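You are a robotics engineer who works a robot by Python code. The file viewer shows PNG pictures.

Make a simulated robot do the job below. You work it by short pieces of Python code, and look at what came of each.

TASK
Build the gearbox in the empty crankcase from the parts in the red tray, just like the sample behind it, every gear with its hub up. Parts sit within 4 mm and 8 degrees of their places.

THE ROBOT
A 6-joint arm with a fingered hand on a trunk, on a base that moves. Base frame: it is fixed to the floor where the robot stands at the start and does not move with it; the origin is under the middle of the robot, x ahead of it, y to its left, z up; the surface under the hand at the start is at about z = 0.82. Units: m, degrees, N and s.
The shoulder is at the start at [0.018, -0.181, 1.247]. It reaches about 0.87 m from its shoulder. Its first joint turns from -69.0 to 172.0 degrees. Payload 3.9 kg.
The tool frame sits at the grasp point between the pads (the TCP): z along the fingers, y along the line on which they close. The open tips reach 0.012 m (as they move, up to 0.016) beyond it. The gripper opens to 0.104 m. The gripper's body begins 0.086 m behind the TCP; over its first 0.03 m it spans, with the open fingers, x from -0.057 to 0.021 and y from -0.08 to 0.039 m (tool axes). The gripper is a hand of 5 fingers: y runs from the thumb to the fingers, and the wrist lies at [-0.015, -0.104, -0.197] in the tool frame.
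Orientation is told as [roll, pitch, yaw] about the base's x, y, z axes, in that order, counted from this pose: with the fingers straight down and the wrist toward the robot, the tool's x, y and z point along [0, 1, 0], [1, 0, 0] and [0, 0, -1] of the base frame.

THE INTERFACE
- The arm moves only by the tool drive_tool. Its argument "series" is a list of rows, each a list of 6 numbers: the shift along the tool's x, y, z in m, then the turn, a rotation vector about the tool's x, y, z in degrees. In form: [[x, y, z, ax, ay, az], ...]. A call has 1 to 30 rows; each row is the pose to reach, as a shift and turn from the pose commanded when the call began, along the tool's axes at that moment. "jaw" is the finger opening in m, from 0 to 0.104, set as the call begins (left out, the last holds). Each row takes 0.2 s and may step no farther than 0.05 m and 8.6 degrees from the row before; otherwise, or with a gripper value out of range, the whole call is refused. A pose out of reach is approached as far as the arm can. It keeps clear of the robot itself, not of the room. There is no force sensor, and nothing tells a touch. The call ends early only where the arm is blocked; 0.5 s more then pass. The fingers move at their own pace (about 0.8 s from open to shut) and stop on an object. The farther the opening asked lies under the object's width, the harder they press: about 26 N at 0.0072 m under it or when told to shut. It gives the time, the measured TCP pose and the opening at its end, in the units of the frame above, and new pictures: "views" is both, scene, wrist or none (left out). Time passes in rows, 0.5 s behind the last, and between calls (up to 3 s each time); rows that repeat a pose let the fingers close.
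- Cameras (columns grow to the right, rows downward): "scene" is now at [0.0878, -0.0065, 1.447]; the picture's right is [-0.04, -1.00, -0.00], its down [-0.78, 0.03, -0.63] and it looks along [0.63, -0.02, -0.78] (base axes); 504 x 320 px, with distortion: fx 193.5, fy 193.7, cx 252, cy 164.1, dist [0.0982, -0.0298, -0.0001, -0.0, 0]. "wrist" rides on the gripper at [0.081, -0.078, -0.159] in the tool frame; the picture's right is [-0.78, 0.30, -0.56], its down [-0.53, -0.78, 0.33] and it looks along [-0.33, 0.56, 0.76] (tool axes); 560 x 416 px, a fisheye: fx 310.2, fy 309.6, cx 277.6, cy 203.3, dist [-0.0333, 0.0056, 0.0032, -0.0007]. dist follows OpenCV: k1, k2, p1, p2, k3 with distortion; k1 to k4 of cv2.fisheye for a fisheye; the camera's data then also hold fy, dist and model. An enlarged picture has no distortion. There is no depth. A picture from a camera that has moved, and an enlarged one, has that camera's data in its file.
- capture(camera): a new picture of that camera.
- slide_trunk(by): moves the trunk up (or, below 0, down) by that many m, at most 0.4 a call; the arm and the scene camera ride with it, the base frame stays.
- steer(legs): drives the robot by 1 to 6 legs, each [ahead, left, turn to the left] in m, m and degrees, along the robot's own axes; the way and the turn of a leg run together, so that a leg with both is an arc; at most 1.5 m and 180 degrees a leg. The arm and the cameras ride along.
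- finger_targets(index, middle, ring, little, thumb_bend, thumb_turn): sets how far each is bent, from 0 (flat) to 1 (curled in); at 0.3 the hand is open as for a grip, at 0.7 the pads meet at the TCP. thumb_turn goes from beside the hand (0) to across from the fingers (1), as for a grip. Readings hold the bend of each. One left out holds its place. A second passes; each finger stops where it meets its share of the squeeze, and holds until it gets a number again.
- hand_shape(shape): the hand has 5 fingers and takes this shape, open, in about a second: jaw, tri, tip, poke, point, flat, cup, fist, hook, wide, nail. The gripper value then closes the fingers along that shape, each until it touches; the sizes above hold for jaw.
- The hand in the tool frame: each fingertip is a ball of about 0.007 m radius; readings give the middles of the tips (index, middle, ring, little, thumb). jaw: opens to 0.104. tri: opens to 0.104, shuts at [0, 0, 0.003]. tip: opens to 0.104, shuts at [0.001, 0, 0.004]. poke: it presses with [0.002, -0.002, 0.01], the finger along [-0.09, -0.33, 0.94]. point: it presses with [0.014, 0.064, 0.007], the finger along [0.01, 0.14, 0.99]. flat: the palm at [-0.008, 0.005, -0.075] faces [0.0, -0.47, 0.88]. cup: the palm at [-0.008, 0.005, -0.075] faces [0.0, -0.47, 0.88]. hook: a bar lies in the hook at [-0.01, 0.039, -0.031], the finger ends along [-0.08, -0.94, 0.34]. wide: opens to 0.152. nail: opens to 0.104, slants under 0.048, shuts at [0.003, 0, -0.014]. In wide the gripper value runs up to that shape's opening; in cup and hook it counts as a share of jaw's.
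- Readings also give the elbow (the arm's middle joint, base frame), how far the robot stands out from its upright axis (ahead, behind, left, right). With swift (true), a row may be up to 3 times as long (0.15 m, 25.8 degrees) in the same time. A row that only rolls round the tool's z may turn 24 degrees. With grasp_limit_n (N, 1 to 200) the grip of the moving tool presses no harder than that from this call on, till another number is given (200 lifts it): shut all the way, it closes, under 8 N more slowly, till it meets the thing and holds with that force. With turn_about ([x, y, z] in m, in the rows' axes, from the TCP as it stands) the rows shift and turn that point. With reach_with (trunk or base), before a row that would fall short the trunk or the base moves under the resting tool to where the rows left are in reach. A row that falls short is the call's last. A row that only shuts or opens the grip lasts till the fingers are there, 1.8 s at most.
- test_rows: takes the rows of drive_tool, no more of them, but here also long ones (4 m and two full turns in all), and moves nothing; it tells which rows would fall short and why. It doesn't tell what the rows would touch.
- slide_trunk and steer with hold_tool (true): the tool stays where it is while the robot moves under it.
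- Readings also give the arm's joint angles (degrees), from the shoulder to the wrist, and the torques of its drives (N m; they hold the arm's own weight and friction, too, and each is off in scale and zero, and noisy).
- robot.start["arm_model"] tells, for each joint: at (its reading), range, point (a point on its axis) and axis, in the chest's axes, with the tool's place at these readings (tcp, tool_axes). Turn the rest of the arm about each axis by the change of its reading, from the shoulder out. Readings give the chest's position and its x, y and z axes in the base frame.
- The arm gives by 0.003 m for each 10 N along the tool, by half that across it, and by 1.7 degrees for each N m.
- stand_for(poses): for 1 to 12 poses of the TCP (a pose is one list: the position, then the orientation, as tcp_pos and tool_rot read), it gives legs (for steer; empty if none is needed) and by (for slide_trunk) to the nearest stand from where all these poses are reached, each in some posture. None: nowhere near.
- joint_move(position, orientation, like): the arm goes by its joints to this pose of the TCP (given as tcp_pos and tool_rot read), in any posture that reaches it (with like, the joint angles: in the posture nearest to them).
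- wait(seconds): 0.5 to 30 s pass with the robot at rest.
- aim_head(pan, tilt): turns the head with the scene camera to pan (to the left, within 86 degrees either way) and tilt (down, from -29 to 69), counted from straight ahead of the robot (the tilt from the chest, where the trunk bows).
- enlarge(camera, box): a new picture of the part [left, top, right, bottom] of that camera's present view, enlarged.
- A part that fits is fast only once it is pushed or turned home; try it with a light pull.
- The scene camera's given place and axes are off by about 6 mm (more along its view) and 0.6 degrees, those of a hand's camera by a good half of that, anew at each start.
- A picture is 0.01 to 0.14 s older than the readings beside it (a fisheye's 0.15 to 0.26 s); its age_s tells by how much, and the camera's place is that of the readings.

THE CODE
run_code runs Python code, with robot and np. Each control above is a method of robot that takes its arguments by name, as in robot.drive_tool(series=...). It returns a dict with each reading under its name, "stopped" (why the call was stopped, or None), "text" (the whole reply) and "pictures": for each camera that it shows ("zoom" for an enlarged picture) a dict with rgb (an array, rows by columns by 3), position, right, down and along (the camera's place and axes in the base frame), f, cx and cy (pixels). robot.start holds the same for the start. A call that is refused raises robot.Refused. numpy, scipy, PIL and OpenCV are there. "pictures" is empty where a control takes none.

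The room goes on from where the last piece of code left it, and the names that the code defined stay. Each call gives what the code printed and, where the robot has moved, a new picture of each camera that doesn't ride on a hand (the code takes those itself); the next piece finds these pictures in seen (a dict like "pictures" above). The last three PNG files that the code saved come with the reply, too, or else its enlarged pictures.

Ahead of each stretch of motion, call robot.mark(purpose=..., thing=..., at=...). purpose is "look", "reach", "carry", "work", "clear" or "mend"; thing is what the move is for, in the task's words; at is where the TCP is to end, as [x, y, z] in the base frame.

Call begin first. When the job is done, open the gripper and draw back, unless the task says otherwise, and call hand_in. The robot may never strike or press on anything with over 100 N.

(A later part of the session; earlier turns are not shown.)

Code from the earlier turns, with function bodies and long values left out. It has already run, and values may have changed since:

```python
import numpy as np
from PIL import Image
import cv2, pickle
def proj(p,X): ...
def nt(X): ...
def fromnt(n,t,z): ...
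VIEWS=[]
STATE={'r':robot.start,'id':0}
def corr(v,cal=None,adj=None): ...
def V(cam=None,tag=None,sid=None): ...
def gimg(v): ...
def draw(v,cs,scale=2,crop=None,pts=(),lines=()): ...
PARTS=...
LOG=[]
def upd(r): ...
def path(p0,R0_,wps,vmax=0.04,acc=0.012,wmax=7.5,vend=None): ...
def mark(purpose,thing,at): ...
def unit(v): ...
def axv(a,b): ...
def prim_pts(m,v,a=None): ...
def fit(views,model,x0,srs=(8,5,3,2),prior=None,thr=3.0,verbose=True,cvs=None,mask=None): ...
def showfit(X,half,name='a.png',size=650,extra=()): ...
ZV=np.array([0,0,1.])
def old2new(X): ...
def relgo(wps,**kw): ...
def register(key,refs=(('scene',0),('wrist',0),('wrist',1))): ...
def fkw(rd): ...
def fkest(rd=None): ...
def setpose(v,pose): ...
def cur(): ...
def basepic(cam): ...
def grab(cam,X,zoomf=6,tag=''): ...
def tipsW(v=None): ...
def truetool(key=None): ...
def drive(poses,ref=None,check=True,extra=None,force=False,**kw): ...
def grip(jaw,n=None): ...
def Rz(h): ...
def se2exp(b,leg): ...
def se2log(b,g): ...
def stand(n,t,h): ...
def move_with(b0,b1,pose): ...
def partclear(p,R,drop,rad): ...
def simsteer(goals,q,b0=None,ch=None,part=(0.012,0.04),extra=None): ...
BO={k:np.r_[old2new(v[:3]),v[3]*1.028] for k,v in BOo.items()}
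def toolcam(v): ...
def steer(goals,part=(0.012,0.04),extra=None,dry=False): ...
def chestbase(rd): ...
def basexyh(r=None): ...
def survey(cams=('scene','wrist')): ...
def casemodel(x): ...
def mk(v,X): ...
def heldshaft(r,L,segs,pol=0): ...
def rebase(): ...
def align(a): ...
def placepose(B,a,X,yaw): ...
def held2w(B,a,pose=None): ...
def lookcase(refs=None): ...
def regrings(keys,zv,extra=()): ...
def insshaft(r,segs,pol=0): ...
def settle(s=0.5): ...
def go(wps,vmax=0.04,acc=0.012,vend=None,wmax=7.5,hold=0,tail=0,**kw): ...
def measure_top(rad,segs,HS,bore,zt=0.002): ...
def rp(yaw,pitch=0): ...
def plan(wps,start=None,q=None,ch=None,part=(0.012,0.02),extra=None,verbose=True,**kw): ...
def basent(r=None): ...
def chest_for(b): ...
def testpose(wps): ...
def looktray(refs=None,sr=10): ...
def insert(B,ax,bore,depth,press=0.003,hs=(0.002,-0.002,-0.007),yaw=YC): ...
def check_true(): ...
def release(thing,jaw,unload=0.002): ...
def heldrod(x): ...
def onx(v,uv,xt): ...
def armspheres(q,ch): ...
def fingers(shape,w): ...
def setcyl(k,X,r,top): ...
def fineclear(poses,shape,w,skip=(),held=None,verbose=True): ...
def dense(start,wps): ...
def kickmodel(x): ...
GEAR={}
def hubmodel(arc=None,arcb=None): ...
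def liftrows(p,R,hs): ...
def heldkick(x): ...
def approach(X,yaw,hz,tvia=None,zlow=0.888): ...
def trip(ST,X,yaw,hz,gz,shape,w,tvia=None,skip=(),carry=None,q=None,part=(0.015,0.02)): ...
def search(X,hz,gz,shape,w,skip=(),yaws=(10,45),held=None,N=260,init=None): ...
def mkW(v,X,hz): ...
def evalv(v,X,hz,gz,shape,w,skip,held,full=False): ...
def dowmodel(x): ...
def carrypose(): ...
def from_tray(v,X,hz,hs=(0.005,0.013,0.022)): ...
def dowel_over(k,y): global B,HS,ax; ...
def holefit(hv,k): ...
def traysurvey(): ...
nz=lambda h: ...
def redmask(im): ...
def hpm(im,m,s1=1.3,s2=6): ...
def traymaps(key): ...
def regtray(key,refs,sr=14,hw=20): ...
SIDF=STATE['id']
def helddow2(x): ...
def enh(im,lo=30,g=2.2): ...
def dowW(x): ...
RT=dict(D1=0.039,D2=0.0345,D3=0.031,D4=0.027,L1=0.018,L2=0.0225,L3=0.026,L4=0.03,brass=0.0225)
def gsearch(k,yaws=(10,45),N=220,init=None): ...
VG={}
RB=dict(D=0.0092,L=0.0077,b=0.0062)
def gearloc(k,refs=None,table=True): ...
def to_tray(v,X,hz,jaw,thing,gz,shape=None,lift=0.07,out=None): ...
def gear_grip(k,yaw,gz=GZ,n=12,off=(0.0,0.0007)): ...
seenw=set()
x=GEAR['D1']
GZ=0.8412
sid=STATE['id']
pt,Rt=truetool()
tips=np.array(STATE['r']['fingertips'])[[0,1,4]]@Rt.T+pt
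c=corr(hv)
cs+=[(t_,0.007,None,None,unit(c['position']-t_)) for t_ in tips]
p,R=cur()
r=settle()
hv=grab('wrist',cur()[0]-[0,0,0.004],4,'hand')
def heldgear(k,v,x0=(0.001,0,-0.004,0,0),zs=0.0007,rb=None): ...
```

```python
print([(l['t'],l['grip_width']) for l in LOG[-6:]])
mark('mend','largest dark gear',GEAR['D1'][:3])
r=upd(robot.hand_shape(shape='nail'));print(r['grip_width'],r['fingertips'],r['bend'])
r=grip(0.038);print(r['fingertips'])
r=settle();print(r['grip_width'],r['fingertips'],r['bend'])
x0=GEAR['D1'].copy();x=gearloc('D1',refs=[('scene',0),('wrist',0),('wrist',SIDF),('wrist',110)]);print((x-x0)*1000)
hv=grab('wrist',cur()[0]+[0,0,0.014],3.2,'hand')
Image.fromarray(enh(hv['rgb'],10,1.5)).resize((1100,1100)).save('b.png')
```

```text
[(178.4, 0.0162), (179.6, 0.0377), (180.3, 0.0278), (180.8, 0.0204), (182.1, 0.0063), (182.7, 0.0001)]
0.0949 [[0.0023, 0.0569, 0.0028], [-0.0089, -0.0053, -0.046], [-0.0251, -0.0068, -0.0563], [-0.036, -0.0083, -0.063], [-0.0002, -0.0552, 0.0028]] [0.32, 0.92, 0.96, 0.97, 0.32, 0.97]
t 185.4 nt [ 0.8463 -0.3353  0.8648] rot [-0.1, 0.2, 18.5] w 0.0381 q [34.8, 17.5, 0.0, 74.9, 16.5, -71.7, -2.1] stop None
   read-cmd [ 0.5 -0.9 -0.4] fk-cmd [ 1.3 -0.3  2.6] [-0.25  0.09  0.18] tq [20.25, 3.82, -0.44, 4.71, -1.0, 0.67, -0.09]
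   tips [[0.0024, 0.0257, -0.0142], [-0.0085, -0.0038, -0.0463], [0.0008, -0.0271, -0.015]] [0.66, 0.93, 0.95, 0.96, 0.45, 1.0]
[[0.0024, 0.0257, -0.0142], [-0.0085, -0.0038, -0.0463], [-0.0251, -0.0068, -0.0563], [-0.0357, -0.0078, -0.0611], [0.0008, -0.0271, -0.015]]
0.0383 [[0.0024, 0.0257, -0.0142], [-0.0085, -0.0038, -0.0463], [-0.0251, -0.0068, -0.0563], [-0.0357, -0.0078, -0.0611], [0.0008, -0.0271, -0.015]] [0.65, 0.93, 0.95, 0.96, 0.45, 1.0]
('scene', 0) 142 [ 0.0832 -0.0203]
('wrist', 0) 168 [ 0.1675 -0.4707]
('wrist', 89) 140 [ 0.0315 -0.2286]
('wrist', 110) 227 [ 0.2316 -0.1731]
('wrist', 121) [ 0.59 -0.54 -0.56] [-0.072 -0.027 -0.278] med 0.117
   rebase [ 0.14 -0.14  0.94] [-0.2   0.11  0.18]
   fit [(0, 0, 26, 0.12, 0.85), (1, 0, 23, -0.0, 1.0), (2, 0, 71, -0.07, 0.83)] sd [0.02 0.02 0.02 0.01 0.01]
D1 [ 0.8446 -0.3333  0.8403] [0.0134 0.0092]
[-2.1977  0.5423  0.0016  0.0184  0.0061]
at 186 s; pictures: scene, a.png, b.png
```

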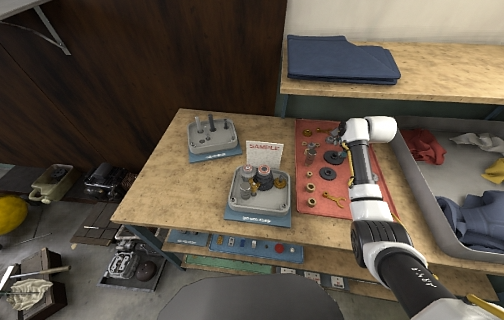

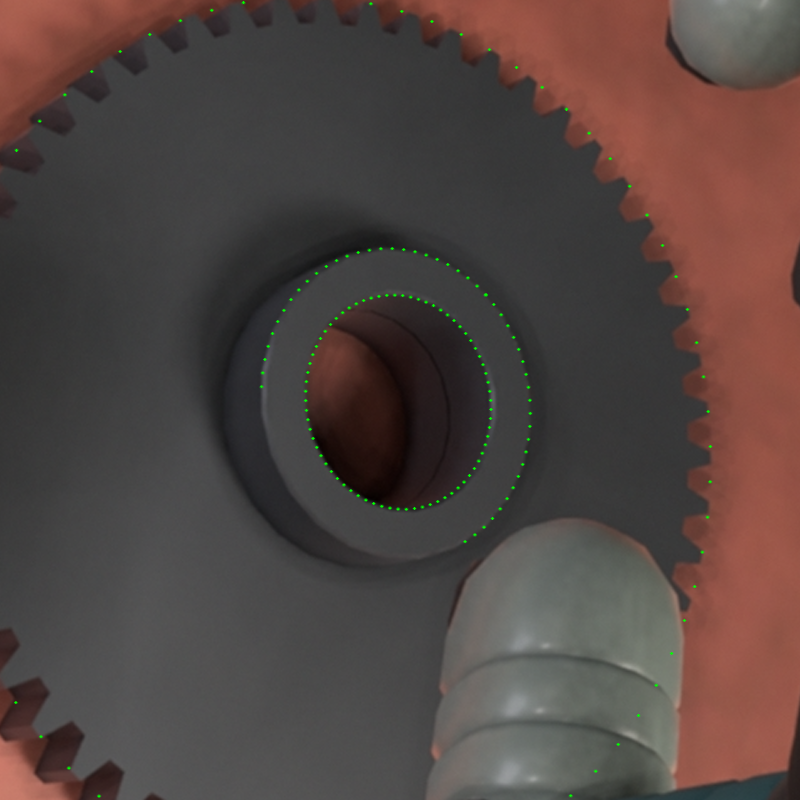

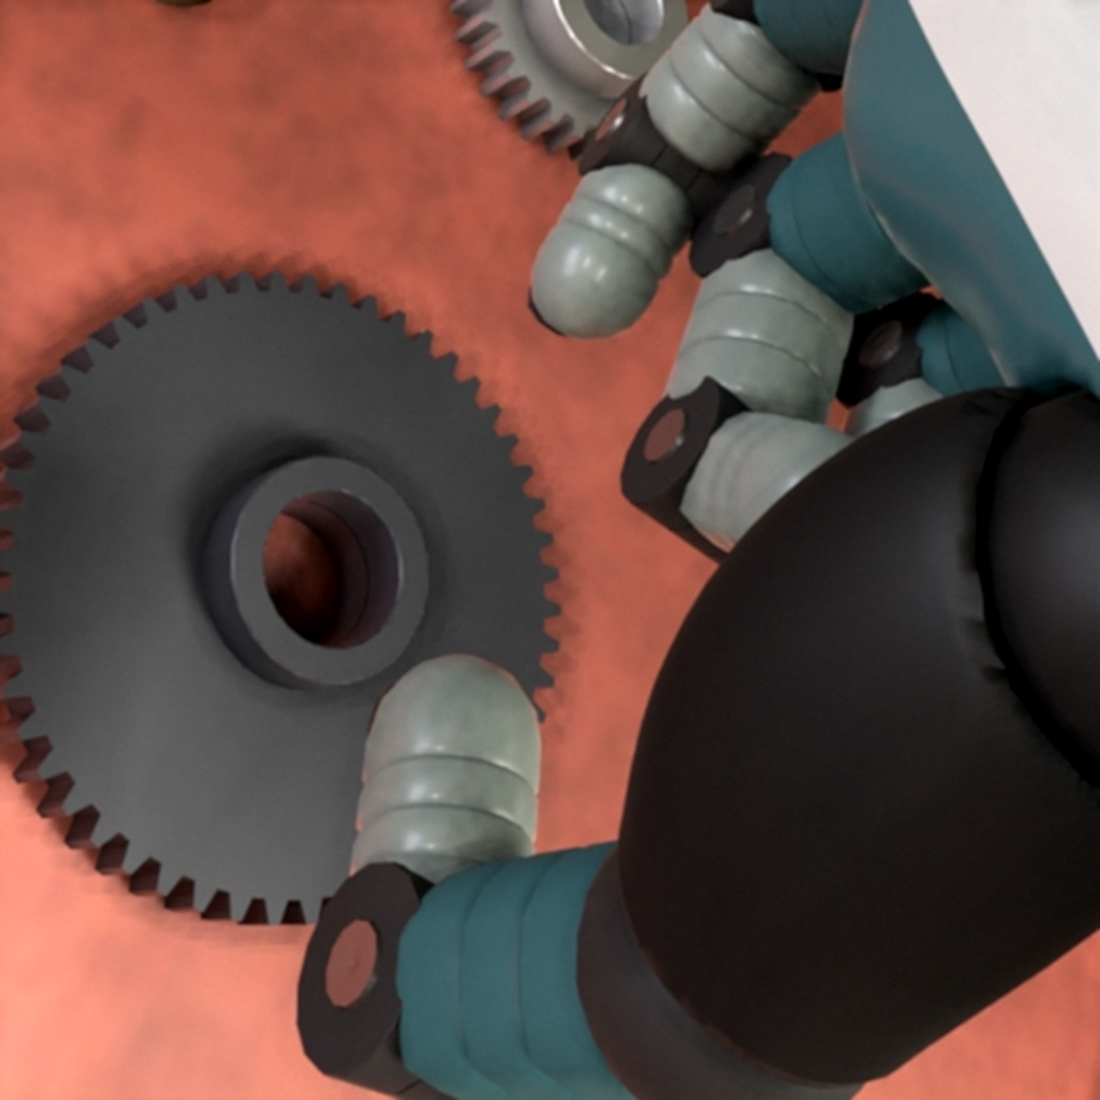

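```python
NZ=0.8230
def nail_grip(X,yaw,gz=NZ,n=6,off=(0.0020,-0.0005)):
    R=rp(yaw);p=np.r_[X[:2],gz]-R@np.array([off[0],off[1],0]);p0=cur()[0]
    ps=path(*cur(),[(np.r_[p[:2],gz+0.018],R,0.01),(p,R)],vmax=0.016,acc=0.008,vend=0.004)
    r=drive(ps);print('   tips',np.array(r['fingertips'])[[0,1,4]].tolist());return grip(0.0,n)
r=nail_grip(GEAR['D1'],VG['D1']['yaw'])
r=settle();print(r['grip_width'],r['fingertips'],r['bend'],r['joint torques'])
hv=grab('wrist',cur()[0]+[0,0,0.016],4.5,'hand')
sid=STATE['id'];traysurvey();regtray(('wrist',sid),[('scene',0),('wrist',0),('wrist',SIDF),('wrist',110)])
pt,Rt=truetool();print('true-cmd',((pt-cur()[0])*1000).round(2),pt)
tips=np.array(STATE['r']['fingertips'])[[0,4]]@Rt.T+pt
x=GEAR['D1'];print(tips-x[:3])
cs=[(x[:3],0.0134),(x[:3],0.0092),(x[:3]-[0,0,0.0076],0.0134),(x[:3]-[0,0,0.0076],0.039)]
c=corr(hv)
cs+=[(t_,0.007,None,None,unit(c['position']-t_)) for t_ in tips]
Image.fromarray(enh(draw(hv,cs,scale=2),10,1.5)).save('a.png')
```

```text
rows 5 err 0.0 clear (0.041, 'hand', 'table', 4) lim 39.7 step 2.3 cond 0.108 qend [ 33.  17.   0.  69.  17. -64.  -3.]
t 187.2 nt [ 0.8462 -0.3373  0.825 ] rot [-0.1, -0.3, 18.1] w 0.0383 q [33.2, 16.6, 0.0, 69.6, 16.0, -64.4, -2.9] stop None
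   read-cmd [ 1.2 -1.9  2. ] fk-cmd [ 1.9 -1.2  3.1] [-0.06 -0.45 -0.32] tq [17.59, 2.87, -0.49, 3.52, -0.82, 0.39, -0.15]
   tips [[0.0024, 0.0257, -0.0142], [-0.0085, -0.0038, -0.0463], [0.0008, -0.0271, -0.015]]
t 187.9 nt [ 0.847  -0.3378  0.8246] rot [-0.1, -0.5, 17.9] w 0.0297 q [33.3, 16.6, 0.0, 69.4, 16.0, -64.3, -2.9] stop None
   read-cmd [ 2.1 -2.2  1.6] fk-cmd [ 2.3 -1.2  2.8] [-0.05 -0.44 -0.37] tq [17.44, 2.99, -0.51, 3.51, -0.93, 0.21, -0.18]
   tips [[0.0022, 0.0189, -0.0136], [-0.0085, -0.0038, -0.0463], [0.0024, -0.0231, -0.015]] [0.72, 0.93, 0.95, 0.96, 0.5, 1.0]
0.0259 [[0.0036, 0.0149, -0.0138], [-0.0085, -0.0038, -0.0463], [-0.0251, -0.0068, -0.0563], [-0.0357, -0.0078, -0.0611], [0.0016, -0.0246, -0.0152]] [0.73, 0.93, 0.95, 0.96, 0.48, 1.0] [16.32, 3.55, -0.61, 3.84, -0.71, -0.12, -0.13]
('scene', 0) 44 [ 1.2164 -6.3217]
('wrist', 0) 51 [ 1.2767 -5.4416]
('wrist', 89) 59 [ 1.2752 -6.3219]
('wrist', 110) 112 [ 0.8634 -4.2695]
('wrist', 124) [ 1.33 -1.13 -0.44] [0.238 0.356 0.415] med 0.138
true-cmd [2.09 0.06 2.08] [ 0.8961 -0.1661  0.8251]
[[ 0.0161  0.0063 -0.0013]
 [-0.0208 -0.0078 -0.0002]]
at 188 s; pictures: scene, a.png
```

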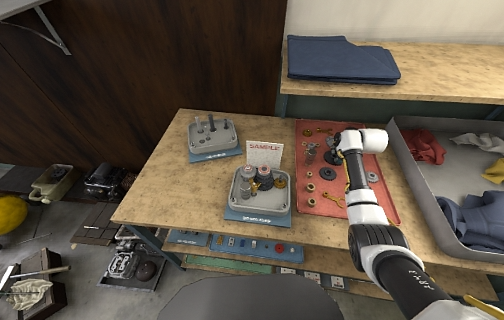

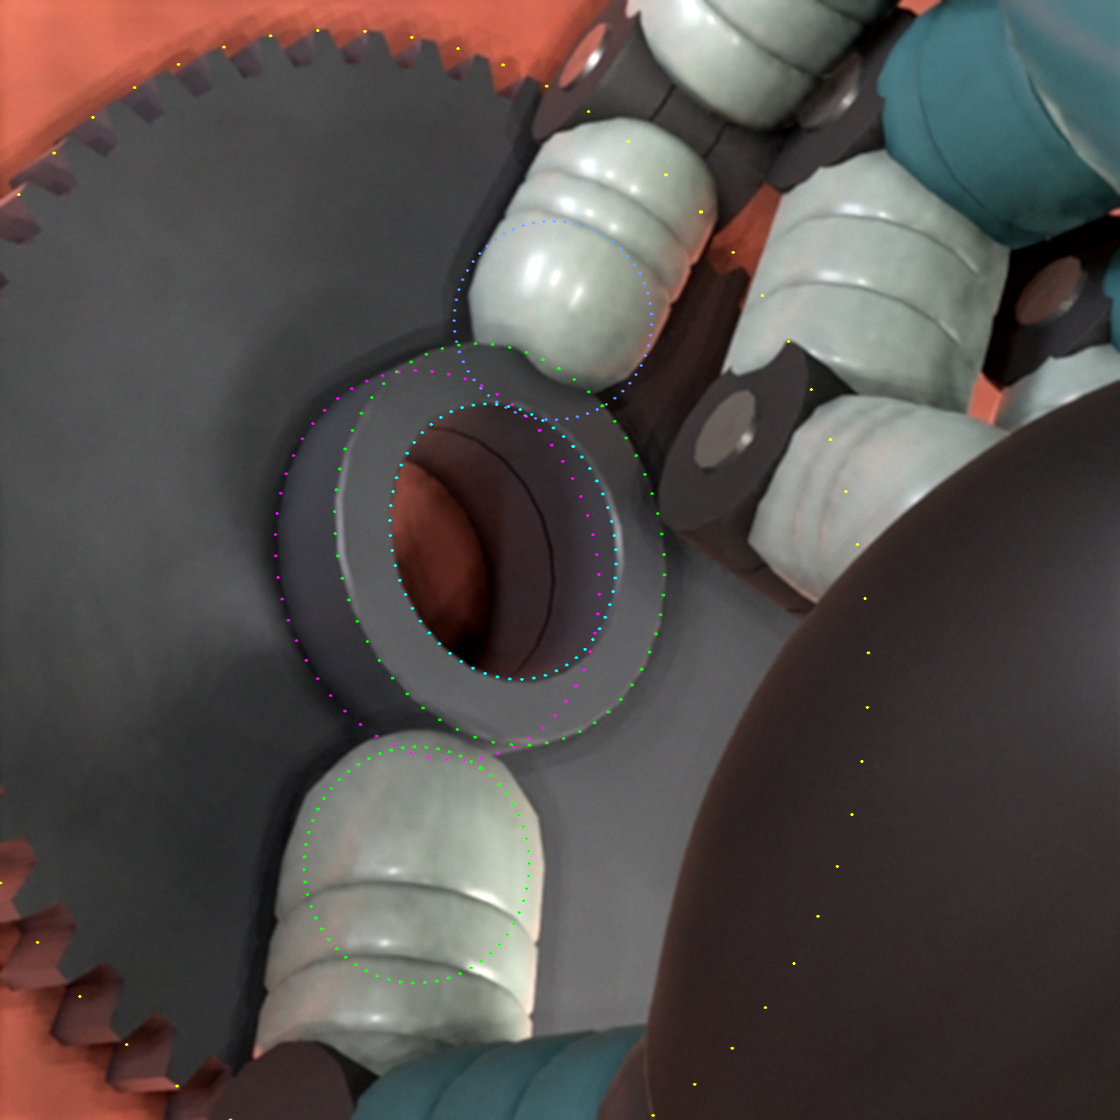

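```python
mark('carry','largest dark gear',BO['bD'][:3]+[0,0,0.04])
p,R=cur()
r=drive(liftrows(p,R,(0.005,0.012,0.020)),check=False);print(np.array(r['fingertips'])[[0,1,4]].tolist())
r=settle();print(r['grip_width'],np.array(r['fingertips'])[[0,1,4]].tolist(),r['joint torques'])
hv=grab('wrist',cur()[0]+[0,0,0.012],3.5,'hand')
Image.fromarray(enh(hv['rgb'],10,1.5)).resize((1000,1000)).save('a.png')
```

```text
t 189.5 nt [ 0.8462 -0.336   0.8417] rot [-0.1, -0.1, 18.0] w 0.0127 q [33.5, 17.0, 0.0, 72.4, 16.0, -67.6, -2.2] stop None
   read-cmd [ 1.  -0.6 -1.3] fk-cmd [ 1.6 -1.2  0.3] [-0.18 -0.26 -0.32] tq [20.29, 3.93, -0.39, 5.13, -1.09, 0.59, -0.05]
[[0.0043, 0.0084, -0.0149], [-0.0079, -0.0036, -0.0538], [0.003, -0.0161, -0.016]]
0.0 [[0.0042, 0.0042, -0.0132], [-0.0078, -0.0038, -0.0482], [0.0019, -0.0085, -0.0146]] [19.92, 3.52, -0.31, 4.89, -1.04, 0.71, -0.1]
at 190 s; pictures: scene, a.png
```

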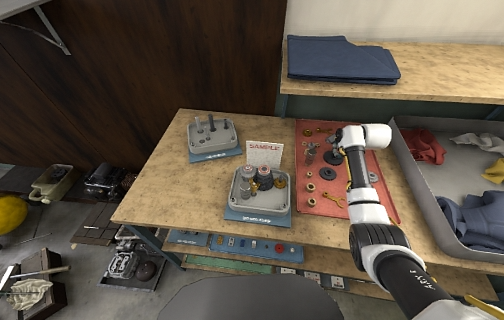

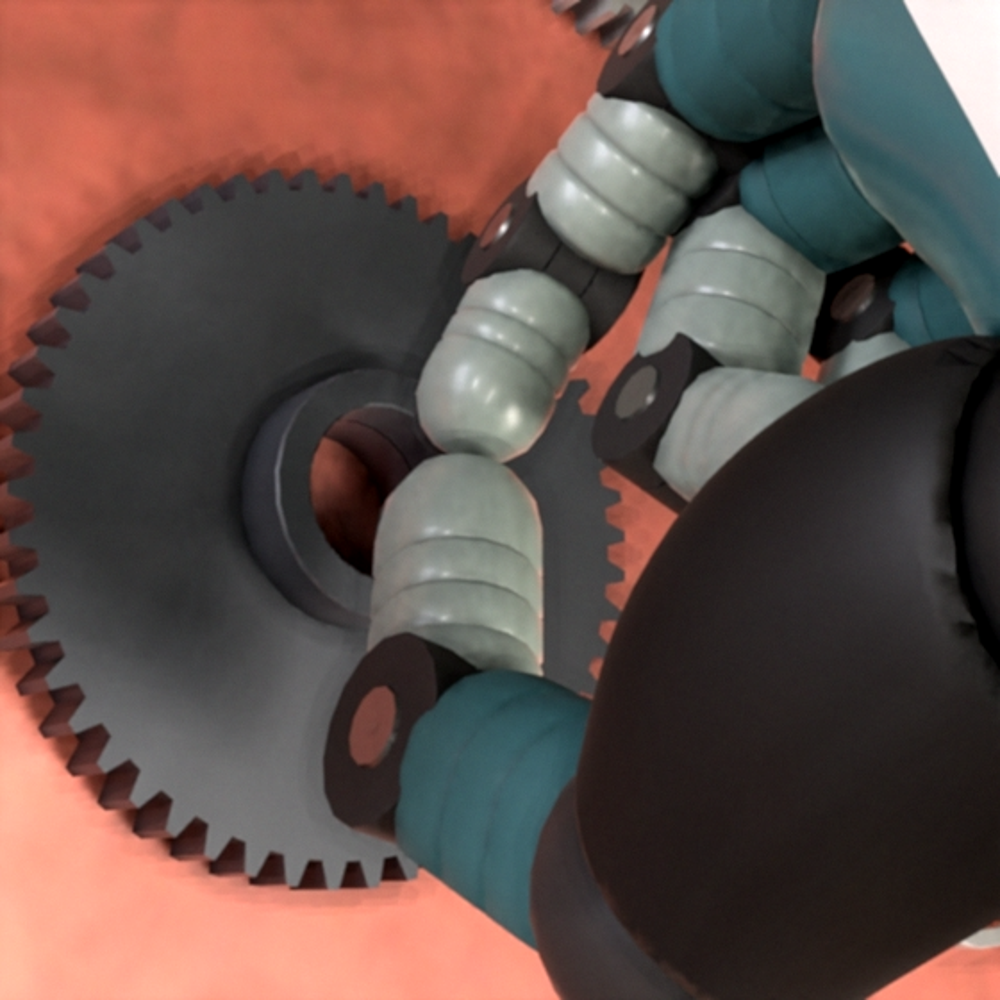

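```python
for v in VIEWS:
    if v['cam']=='wrist' and v['tag'] not in('table','traytex'):
        rd=v['rd'];ft=np.array(rd['fingertips'])
        print(v['vid'],v['tag'],v['sid'],rd['t'],rd.get('shape'),rd['grip_width'],'it',round(np.linalg.norm(ft[0]-ft[4])*1000,1),nt(v['tool'][0]).round(3),int(v['f']))
```

```text
0 sample 0 0.0 jaw 0.1035 it 117.8 [ 0.454 -0.278  1.066] 753
35 tray 0 0.0 jaw 0.1035 it 117.8 [ 0.454 -0.278  1.066] 1619
37 tray 0 0.0 jaw 0.1035 it 117.8 [ 0.454 -0.278  1.066] 1813
39 tray 0 0.0 jaw 0.1035 it 117.8 [ 0.454 -0.278  1.066] 1513
41 tray 0 0.0 jaw 0.1035 it 117.8 [ 0.454 -0.278  1.066] 1755
43 tray 0 0.0 jaw 0.1035 it 117.8 [ 0.454 -0.278  1.066] 1366
45 tray 0 0.0 jaw 0.1035 it 117.8 [ 0.454 -0.278  1.066] 1584
47 tray 0 0.0 jaw 0.1035 it 117.8 [ 0.454 -0.278  1.066] 1277
49 tray 0 0.0 jaw 0.1035 it 117.8 [ 0.454 -0.278  1.066] 1442
51 case 0 0.0 jaw 0.1035 it 117.8 [ 0.454 -0.278  1.066] 605
52 sample 0 0.0 jaw 0.1035 it 117.8 [ 0.454 -0.278  1.066] 1029
53 sample 0 0.0 jaw 0.1035 it 117.8 [ 0.454 -0.278  1.066] 700
54 sample 0 0.0 jaw 0.1035 it 117.8 [ 0.454 -0.278  1.066] 1056
56  0 0.0 jaw 0.1035 it 117.8 [ 0.454 -0.278  1.066] 1790
58  0 0.0 jaw 0.1035 it 117.8 [ 0.454 -0.278  1.066] 1615
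59  0 0.0 jaw 0.1035 it 117.8 [ 0.454 -0.278  1.066] 327
77 hand 1 11.0 jaw 0.1039 it 117.8 [ 0.543 -0.27   1.035] 1146
78 hand 1 11.0 jaw 0.1039 it 117.8 [ 0.543 -0.27   1.035] 882
79 sample 1 11.0 jaw 0.1039 it 117.8 [ 0.543 -0.27   1.035] 489
80 tray 1 11.0 jaw 0.1039 it 117.8 [ 0.543 -0.27   1.035] 947
81 tray 1 11.0 jaw 0.1039 it 117.8 [ 0.543 -0.27   1.035] 1377
82 tray 1 11.0 jaw 0.1039 it 117.8 [ 0.543 -0.27   1.035] 1411
83 tray 1 11.0 jaw 0.1039 it 117.8 [ 0.543 -0.27   1.035] 1383
84 tray 1 11.0 jaw 0.1039 it 117.8 [ 0.543 -0.27   1.035] 1327
85 tray 1 11.0 jaw 0.1039 it 117.8 [ 0.543 -0.27   1.035] 1280
91 sample 3 13.6 tri 0.0364 it 52.2 [ 0.607 -0.225  0.955] 475
92 sample 3 13.6 tri 0.0364 it 52.2 [ 0.607 -0.225  0.955] 1079
93 sample 3 13.6 tri 0.0364 it 52.2 [ 0.607 -0.225  0.955] 1065
94 pick 3 13.6 tri 0.0364 it 52.2 [ 0.607 -0.225  0.955] 1086
95 hand 3 13.6 tri 0.0364 it 52.2 [ 0.607 -0.225  0.955] 1141
96 hand 4 15.1 tri 0.0372 it 52.2 [ 0.617 -0.231  0.9  ] 1127
107 hand 6 17.5 tri 0.0047 it 20.0 [ 0.617 -0.231  0.9  ] 1112
108 hand 7 19.9 tri 0.0047 it 18.5 [ 0.617 -0.231  1.06 ] 1101
125 case 8 23.9 tri 0.0046 it 16.2 [0.821 0.212 1.06 ] 779
126 case 8 23.9 tri 0.0046 it 16.2 [0.821 0.212 1.06 ] 1308
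127 hand 8 23.9 tri 0.0046 it 16.2 [0.821 0.212 1.06 ] 1097
133 hand 9 25.9 tri 0.0042 it 16.2 [0.882 0.241 0.95 ] 976
134 case 9 25.9 tri 0.0042 it 16.2 [0.882 0.241 0.95 ] 1596
139 hand 10 26.7 tri 0.0039 it 17.6 [0.882 0.241 0.944] 968
140 case 10 26.7 tri 0.0039 it 17.6 [0.882 0.241 0.944] 1607
145 hand 11 27.5 tri 0.004 it 16.7 [0.882 0.242 0.944] 968
150 hand 12 28.4 tri 0.004 it 16.7 [0.882 0.242 0.935] 968
151 case 12 28.4 tri 0.004 it 16.7 [0.882 0.242 0.935] 1613
156 hand 13 28.9 tri 0.004 it 16.7 [0.882 0.244 0.939] 968
157 case 13 28.9 tri 0.004 it 16.7 [0.882 0.244 0.939] 1602
162 hand 15 30.5 tri 0.0042 it 16.7 [0.882 0.241 0.922] 967
167 hand 17 31.5 tri 0.0043 it 16.7 [0.882 0.241 0.919] 964
172 hand 19 33.1 tri 0.005 it 12.4 [0.882 0.241 0.928] 966
177 hand 21 34.4 tri 0.005 it 13.7 [0.88  0.241 0.913] 951
182 hand 23 36.0 tri 0.004 it 14.1 [0.88  0.241 0.928] 968
187 hand 25 37.0 tri 0.004 it 14.1 [0.88  0.241 0.931] 966
194 pick 31 47.2 tri 0.0392 it 55.3 [ 0.678 -0.23   0.945] 1055
196 hand 33 50.4 tri 0.0098 it 22.5 [ 0.677 -0.231  0.901] 1101
197 hand 34 52.8 tri 0.0079 it 22.3 [ 0.586 -0.147  1.05 ] 1101
198 hand 35 55.5 tri 0.0079 it 22.3 [0.737 0.117 1.05 ] 1101
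203 hand 37 58.5 tri 0.0092 it 24.1 [0.902 0.191 0.95 ] 971
204 case 37 58.5 tri 0.0092 it 24.1 [0.902 0.191 0.95 ] 1598
209 hand 39 60.4 tri 0.0094 it 24.1 [0.902 0.191 0.923] 968
213 pick 45 70.3 tip 0.025 it 40.4 [ 0.738 -0.23   0.933] 1056
214 hand 46 71.9 tip 0.025 it 40.4 [ 0.738 -0.23   0.895] 1251
215 hand 47 73.2 tip 0.0028 it 19.3 [ 0.738 -0.23   0.895] 1251
216 hand 48 75.8 tip 0.0014 it 18.8 [ 0.6   -0.148  1.05 ] 1256
217 hand 49 78.6 tip 0.0017 it 18.8 [0.731 0.125 1.05 ] 1256
223 hand 51 81.9 tip 0.0017 it 18.8 [0.844 0.194 0.945] 1244
224 case 51 81.9 tip 0.0017 it 18.8 [0.844 0.194 0.945] 1602
229 hand 53 83.6 tip 0.0007 it 17.9 [0.844 0.194 0.932] 1234
234 hand 55 85.1 tip 0.0007 it 17.9 [0.844 0.194 0.918] 1243
240 pick 60 95.0 tip 0.0314 it 46.5 [ 0.87  -0.247  0.872] 1269
241 tray 60 95.0 tip 0.0314 it 46.5 [ 0.87  -0.247  0.872] 1273
242 tray 60 95.0 tip 0.0314 it 46.5 [ 0.87  -0.247  0.872] 1772
243 hand 62 97.6 tip 0.0096 it 22.2 [ 0.857 -0.229  0.872] 1257
244 hand 63 101.0 tip 0.0096 it 22.0 [ 0.66  -0.277  1.03 ] 1252
245 hand 64 103.7 tip 0.0096 it 22.0 [0.692 0.053 1.03 ] 1252
250 hand 66 107.2 tip 0.0097 it 22.8 [0.926 0.135 0.923] 1249
251 case 66 107.2 tip 0.0097 it 22.8 [0.926 0.135 0.923] 1647
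256 hand 68 109.3 tip 0.0086 it 21.7 [0.926 0.135 0.895] 1254
260 pick 73 118.5 tip 0.0257 it 38.1 [ 0.848 -0.271  0.868] 1680
261 hand 75 120.8 tip 0.0057 it 20.2 [ 0.85  -0.271  0.843] 1728
262 hand 76 124.5 tip 0.0029 it 18.2 [ 0.676 -0.201  1.042] 1728
268 hand 79 130.2 tip 0.0029 it 20.2 [0.846 0.085 0.908] 1728
274 hand 81 131.7 tip 0.0029 it 20.2 [0.846 0.085 0.901] 1728
280 hand 83 133.4 tip 0.004 it 19.8 [0.846 0.085 0.891] 1726
286 hand 85 135.2 tip 0.0227 it 39.1 [0.846 0.085 0.894] 1726
294 pick 89 144.7 tip 0.0226 it 39.1 [ 0.989 -0.379  0.868] 1671
295 tray 89 144.7 tip 0.0226 it 39.1 [ 0.989 -0.379  0.868] 612
296 far 89 144.7 tip 0.0226 it 39.1 [ 0.989 -0.379  0.868] 1052
297 far 89 144.7 tip 0.0226 it 39.1 [ 0.989 -0.379  0.868] 807
298 far 89 144.7 tip 0.0226 it 39.1 [ 0.989 -0.379  0.868] 1109
299 far 89 144.7 tip 0.0226 it 39.1 [ 0.989 -0.379  0.868] 673
300 far 89 144.7 tip 0.0226 it 39.1 [ 0.989 -0.379  0.868] 1087
301 hand 90 146.0 tip 0.0226 it 39.1 [ 0.991 -0.378  0.843] 1728
302 hand 92 151.8 tip 0.0037 it 20.2 [ 0.678 -0.183  1.042] 1728
308 hand 95 158.0 tip 0.002 it 20.0 [0.785 0.239 0.906] 1728
314 hand 97 159.2 tip 0.0042 it 18.7 [0.785 0.237 0.9  ] 1728
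320 hand 99 161.1 tip 0.0046 it 19.2 [0.785 0.238 0.893] 1721
321 hand 99 161.1 tip 0.0046 it 19.2 [0.785 0.238 0.893] 1700
327 hand 101 162.6 tip 0.0023 it 20.8 [0.785 0.238 0.898] 1707
333 hand 103 164.0 tip 0.0023 it 20.7 [0.785 0.238 0.893] 1705
339 hand 105 165.8 tip 0.0217 it 38.5 [0.785 0.238 0.896] 1724
349 pick 110 174.6 tri 0.0402 it 56.3 [ 0.847 -0.336  0.868] 1391
350 hand 113 178.4 tri 0.0162 it 25.3 [ 0.846 -0.334  0.846] 1272
360 hand 116 180.8 tri 0.0204 it 37.0 [ 0.846 -0.334  0.841] 1272
369 hand 118 182.7 tri 0.0001 it 13.0 [ 0.846 -0.334  0.865] 1124
379 pick 121 185.9 nail 0.0383 it 52.8 [ 0.846 -0.334  0.865] 1400
380 hand 121 185.9 nail 0.0383 it 52.8 [ 0.846 -0.334  0.865] 878
381 hand 124 188.4 nail 0.0259 it 39.6 [ 0.845 -0.335  0.823] 1293
390 hand 126 190.2 nail 0.0 it 13.0 [ 0.845 -0.335  0.843] 975
at 190 s; pictures: none, as the robot has not moved
```

```python
def toolview(v,c=(0,0,0.0),half=0.03,size=440):
    tc=toolcam(v);d=unit(np.array(c)-tc['position']);D=np.linalg.norm(np.array(c)-tc['position'])
    e1=unit(np.cross(d,ZV));e2=np.cross(d,e1)
    g_=np.linspace(-half,half,size);xx,yy=np.meshgrid(g_,g_)
    P_=np.array(c)+xx[...,None]*e1+yy[...,None]*e2
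    u=proj(tc,P_.reshape(-1,3)).reshape(size,size,2).astype(np.float32)
    return cv2.remap(v['rgb'],u[...,0],u[...,1],cv2.INTER_CUBIC)
rows=[np.hstack([toolview(VIEWS[i],half=0.035) for i in ids]) for ids in ((196,197,198,203),(107,108,127,133))]
Image.fromarray(enh(np.vstack(rows),10,1.4)).save('a.png')
```

```text
at 190 s; pictures: a.png
```

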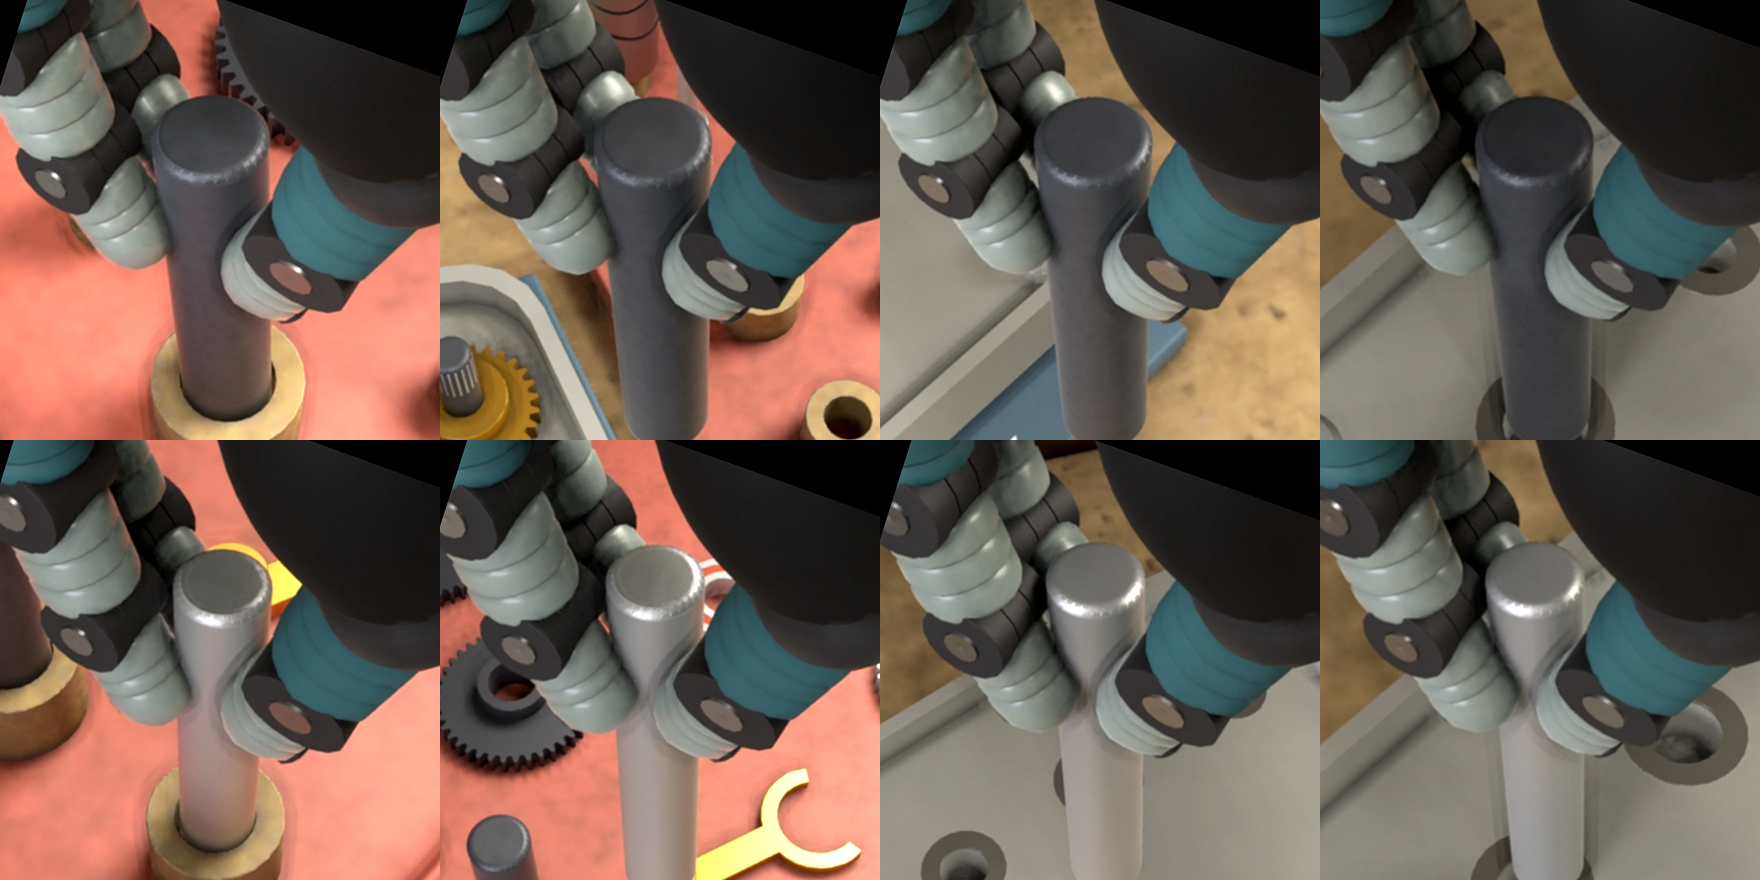

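```python
mark('mend','largest dark gear',GEAR['D1'][:3])
r=grip(0.036);r=settle()
TREF=[('scene',0),('wrist',0),('wrist',SIDF),('wrist',110)]
x0=GEAR['D1'].copy();x=gearloc('D1',refs=TREF);print((x-x0)*1000,r['fingertips'])
for xt in(-0.002,0,0.002): print(onx(VIEWS[381],(725/2,430/2),xt),onx(VIEWS[381],(665/2,500/2),xt),onx(VIEWS[381],(810/2,610/2),xt-0.012))
```

```text
t 191.0 nt [ 0.8463 -0.3359  0.8418] rot [0.0, -0.1, 18.0] w 0.0361 q [33.5, 16.9, 0.0, 72.5, 16.0, -67.7, -2.1] stop None
   read-cmd [ 1.  -0.5 -1.2] fk-cmd [1.3 0.2 0.5] [-0.05 -0.21 -0.32] tq [20.08, 4.08, -0.61, 4.91, -1.0, 0.65, -0.09]
   tips [[0.0018, 0.0249, -0.0141], [-0.008, -0.0029, -0.0475], [0.0025, -0.026, -0.0163]] [0.68, 0.93, 0.95, 0.96, 0.46, 1.0]
('scene', 0) 135 [-0.4737 -0.6884]
('wrist', 0) 158 [-0.5075 -1.0894]
('wrist', 89) 135 [-0.2416 -1.1129]
('wrist', 110) 216 [-0.7943 -0.5721]
('wrist', 128) [-1.3  -0.69 -0.15] [-0.008  0.278  0.271] med 0.14
   rebase [-0.01  0.9   0.01] [ 0.01 -0.24 -0.3 ]
   fit [(0, 0, 12, 0.03, 0.42), (1, 0, 4, 1.12, 0.25), (2, 0, 27, -0.28, 0.48)] sd [0.04 0.03 0.02 0.02 0.02]
D1 [ 0.8434 -0.3357  0.8403] [0.0134 0.0092]
[-0.7334 -2.6066  0.      0.0162 -0.0226] [[0.0018, 0.0249, -0.0141], [-0.008, -0.0029, -0.0475], [-0.0244, -0.0073, -0.0562], [-0.0363, -0.0072, -0.0621], [0.0025, -0.026, -0.0163]]
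[-0.002   0.0047 -0.0304] [-0.002   0.0006 -0.0258] [-0.014  -0.0015 -0.0275]
[ 0.      0.0029 -0.0335] [ 0.     -0.0011 -0.029 ] [-0.012  -0.003  -0.0302]
[ 0.002   0.001  -0.0366] [ 0.002  -0.0029 -0.0321] [-0.01   -0.0045 -0.0329]
at 192 s; pictures: scene, a.png
```

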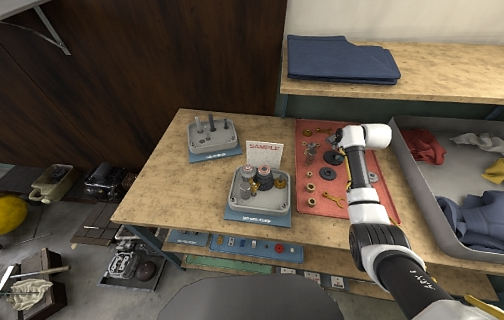

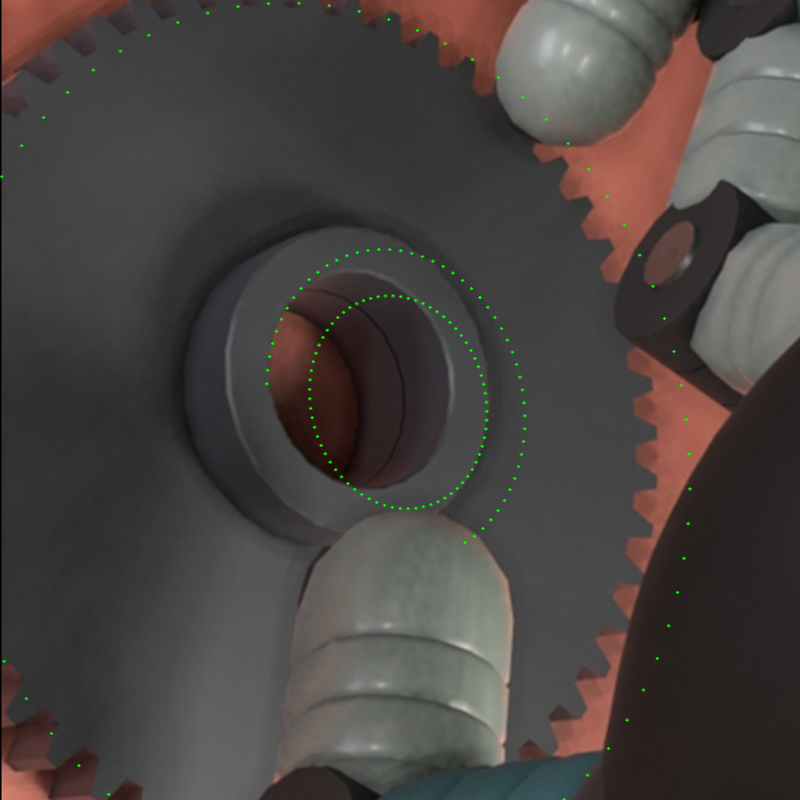

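```python
def coarse(v,prims,rng_=0.007,step=0.0004,cv=None):
    c=cv or corr(v);g_=gimg(v);gx=np.gradient(g_,axis=1);gy=np.gradient(g_,axis=0);bs=(-1,None)
    pts=[prim_pts(m,c) for m in prims];X=np.vstack([p_[1] for p_ in pts]);X2=np.vstack([p_[2] for p_ in pts])
    u=proj(c,X);tg=proj(c,X2)-u;nv=np.c_[tg[:,1],-tg[:,0]];nv/=np.linalg.norm(nv,axis=1)[:,None]
    gxs=cv2.GaussianBlur(gx.astype(np.float32),(0,0),1.2);gys=cv2.GaussianBlur(gy.astype(np.float32),(0,0),1.2);H,W=g_.shape[:2]
    for dx in np.arange(-rng_,rng_+1e-9,step):
        for dy in np.arange(-rng_,rng_+1e-9,step):
            u=np.round(proj(c,X+[dx,dy,0])).astype(int);u[:,0]=u[:,0].clip(0,W-1);u[:,1]=u[:,1].clip(0,H-1)
            m=np.linalg.norm(gxs[u[:,1],u[:,0]]*nv[:,:1]+gys[u[:,1],u[:,0]]*nv[:,1:],axis=1);s=np.sqrt(np.minimum(m,8)).mean()
            if s>bs[0]: bs=(s,np.array([dx,dy,0]))
    return bs[1]
def gearfit(k,v,X):
    rb=RB[k[0]]
    def model(x):
        c=x[:3];return [('c',c,x[3],ZV,[(-150,-20)],0),('c',c,x[3],ZV,[(100,210)],0),('c',c,x[4],ZV,None,0)]
    X=X+coarse(v,model([*X,0.0134,rb]))
    x=fit([v],model,[*X,0.0134,rb],srs=(5,3,2),thr=1.2,prior=lambda x:[(x[2]-0.8403)/0.00005,(x[3]-0.0134)/0.00005,(x[4]-rb)/0.00005]);print(k,nt(x[:3]),x[3:])
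    showfit(x[:3],0.035,'a.png',800,extra=[('c',x[:3]-[0,0,0.0076],RT[k],ZV,None,0)]);GEAR[k]=x;return x
def gearloc(k,refs=None):
    X=GEAR[k][:3] if k in GEAR else fromnt(*PARTS[k],0.8403);sid=STATE['id']
    traysurvey();regtray(('wrist',sid),refs or TREF);rebase()
    return gearfit(k,grab('wrist',X,5,'pick'),X)
x=gearfit('D1',V('wrist','pick',STATE['id'])[-1],x0[:3]);print(cur()[1].T@(x[:3]-x0[:3])*1000, list(GEAR))
```

```text
fit [(0, 0, 26, 0.06, 0.81), (1, 0, 21, 0.09, 0.95), (2, 0, 68, -0.06, 0.82)] sd [0.02 0.02 0.02 0.01 0.01]
D1 [ 0.8428 -0.3315  0.8403] [0.0134 0.0092]
[ 2.0299 -1.5349 -0.0092] ['D1', 'L1']
at 192 s; pictures: a.png
```

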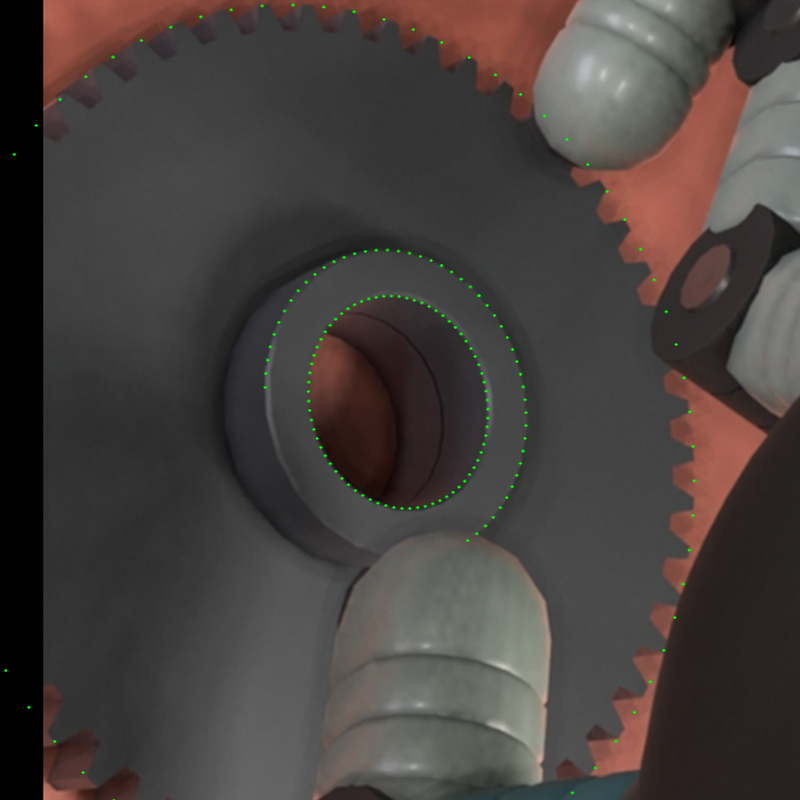

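```python
NZ=0.8234
def nail_grip(X,yaw,gz=None,n=20,off=(0.0028,-0.0008)):
    gz=gz or NZ;R=rp(yaw);p=np.r_[X[:2],gz]-R@np.array([off[0],off[1],0]);p0=cur()[0]
    ps=path(*cur(),[(np.r_[p[:2],min(gz+0.018,p0[2]-0.004)],R,0.01),(p,R)],vmax=0.016,acc=0.008,vend=0.004)
    r=drive(ps);return grip(0.0,n)
r=nail_grip(GEAR['D1'],VG['D1']['yaw'])
r=settle();ft=np.array(r['fingertips']);print(r['grip_width'],ft[[0,1,4]].tolist(),np.linalg.norm(ft[0]-ft[4]),r['bend'],r['joint torques'])
hv=grab('wrist',cur()[0]+[0,0,0.016],4.5,'hand')
sid=STATE['id'];traysurvey();regtray(('wrist',sid),TREF)
pt,Rt=truetool();print('true-cmd',((pt-cur()[0])*1000).round(2),pt)
tips=np.array(STATE['r']['fingertips'])[[0,4]]@Rt.T+pt
x=GEAR['D1'];print(tips-x[:3])
cs=[(x[:3],0.0134),(x[:3],0.0092),(x[:3]-[0,0,0.0076],0.0134),(x[:3]-[0,0,0.0076],0.039)]
c=corr(hv)
cs+=[(t_,0.007,None,None,unit(c['position']-t_)) for t_ in tips]
Image.fromarray(enh(draw(hv,cs,scale=2),10,1.5)).save('a.png')
```

```text
rows 3 err 0.0 clear (0.041, 'hand', 'table', 2) lim 39.5 step 1.3 cond 0.11 qend [ 33.  17.   0.  70.  16. -64.  -3.]
t 192.4 nt [ 0.8448 -0.3375  0.8254] rot [0.0, -0.3, 18.5] w 0.0363 q [32.8, 16.7, 0.0, 70.3, 16.5, -64.9, -3.2] stop None
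   read-cmd [ 1.5 -3.1  2. ] fk-cmd [ 1.4 -1.5  2. ] [ 0.02 -0.19  0.16] tq [18.37, 3.46, -0.44, 3.93, -0.95, 0.47, -0.17]
t 193.1 nt [ 0.845  -0.3376  0.8253] rot [0.0, -0.3, 18.5] w 0.0278 q [32.9, 16.7, 0.0, 70.2, 16.5, -64.8, -3.3] stop None
   read-cmd [ 1.7 -3.2  1.9] fk-cmd [ 2.  -1.4  2.5] [-0.   -0.31  0.21] tq [18.22, 3.48, -0.41, 3.85, -1.03, 0.19, -0.17]
   tips [[0.0024, 0.0176, -0.014], [-0.008, -0.0029, -0.0475], [0.0025, -0.0227, -0.0142]] [0.72, 0.93, 0.95, 0.96, 0.5, 1.0]
0.0228 [[0.0034, 0.0164, -0.0145], [-0.0084, -0.0029, -0.0501], [0.0018, -0.0195, -0.0166]] 0.03599694431476094 [0.73, 0.95, 0.97, 0.98, 0.5, 1.0] [17.75, 3.51, -0.2, 3.9, -0.95, 0.38, -0.12]
('scene', 0) 116 [ 0.7922 -2.5145]
('wrist', 0) 128 [ 0.7947 -2.8014]
('wrist', 89) 110 [ 0.6084 -2.7334]
('wrist', 110) 161 [ 0.7049 -1.6628]
('wrist', 131) [ 1.2   0.58 -0.85] [ 0.267  0.059 -0.041] med 0.13
true-cmd [ 0.49 -0.6   1.4 ] [ 0.893  -0.166   0.8248]
[[ 0.0166  0.0054 -0.0009]
 [-0.017  -0.0075  0.001 ]]
at 194 s; pictures: scene, a.png
```

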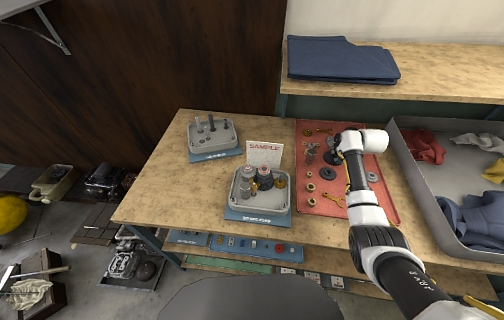

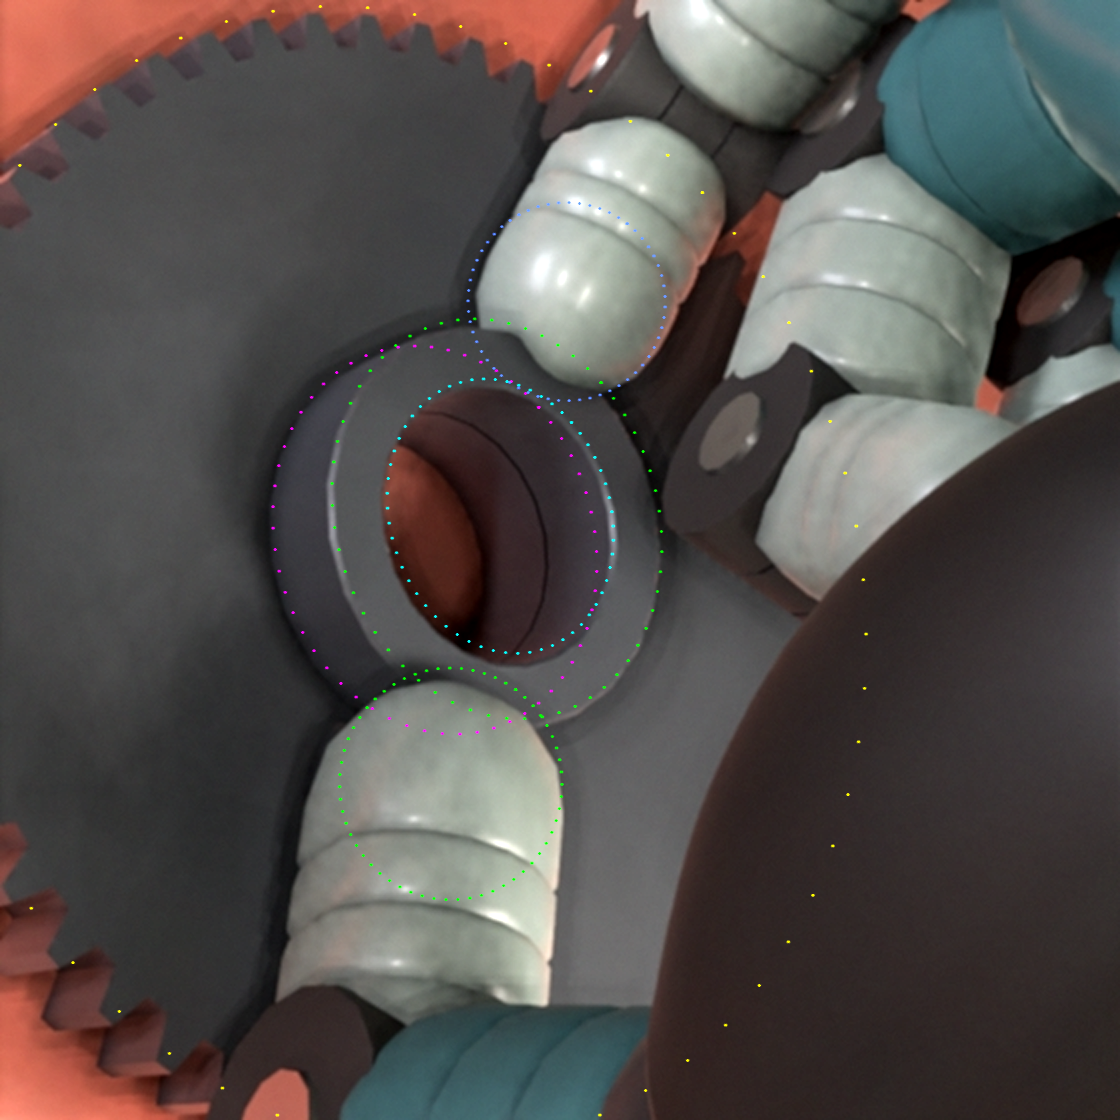

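```python
mark('carry','largest dark gear',BO['bD'][:3]+[0,0,0.06])
p,R=cur()
r=drive(liftrows(p,R,(0.002,0.005,0.010,0.016)),check=False);print(np.array(r['fingertips'])[[0,1,4]].tolist())
r=settle();print(r['grip_width'],np.array(r['fingertips'])[[0,1,4]].tolist(),r['joint torques'])
hv=grab('wrist',cur()[0]+[0,0,0.012],3.5,'hand')
Image.fromarray(enh(hv['rgb'],10,1.5)).resize((1000,1000)).save('a.png')
```

```text
t 194.9 nt [ 0.8445 -0.3363  0.8389] rot [0.1, 0.1, 18.5] w 0.0197 q [33.2, 17.2, 0.0, 72.5, 16.7, -67.6, -2.7] stop None
   read-cmd [ 0.9 -2.  -0.5] fk-cmd [ 1.6 -1.7  1.4] [-0.05 -0.02  0.18] tq [22.45, 4.18, -0.38, 6.16, -1.19, 0.91, -0.05]
[[0.0013, 0.0161, -0.0133], [-0.0077, -0.002, -0.0591], [0.0034, -0.0185, -0.0149]]
0.0197 [[0.0013, 0.0161, -0.0133], [-0.0077, -0.002, -0.0591], [0.0034, -0.0185, -0.0149]] [22.1, 4.04, -0.46, 5.82, -1.12, 1.03, -0.09]
at 195 s; pictures: scene, a.png
```

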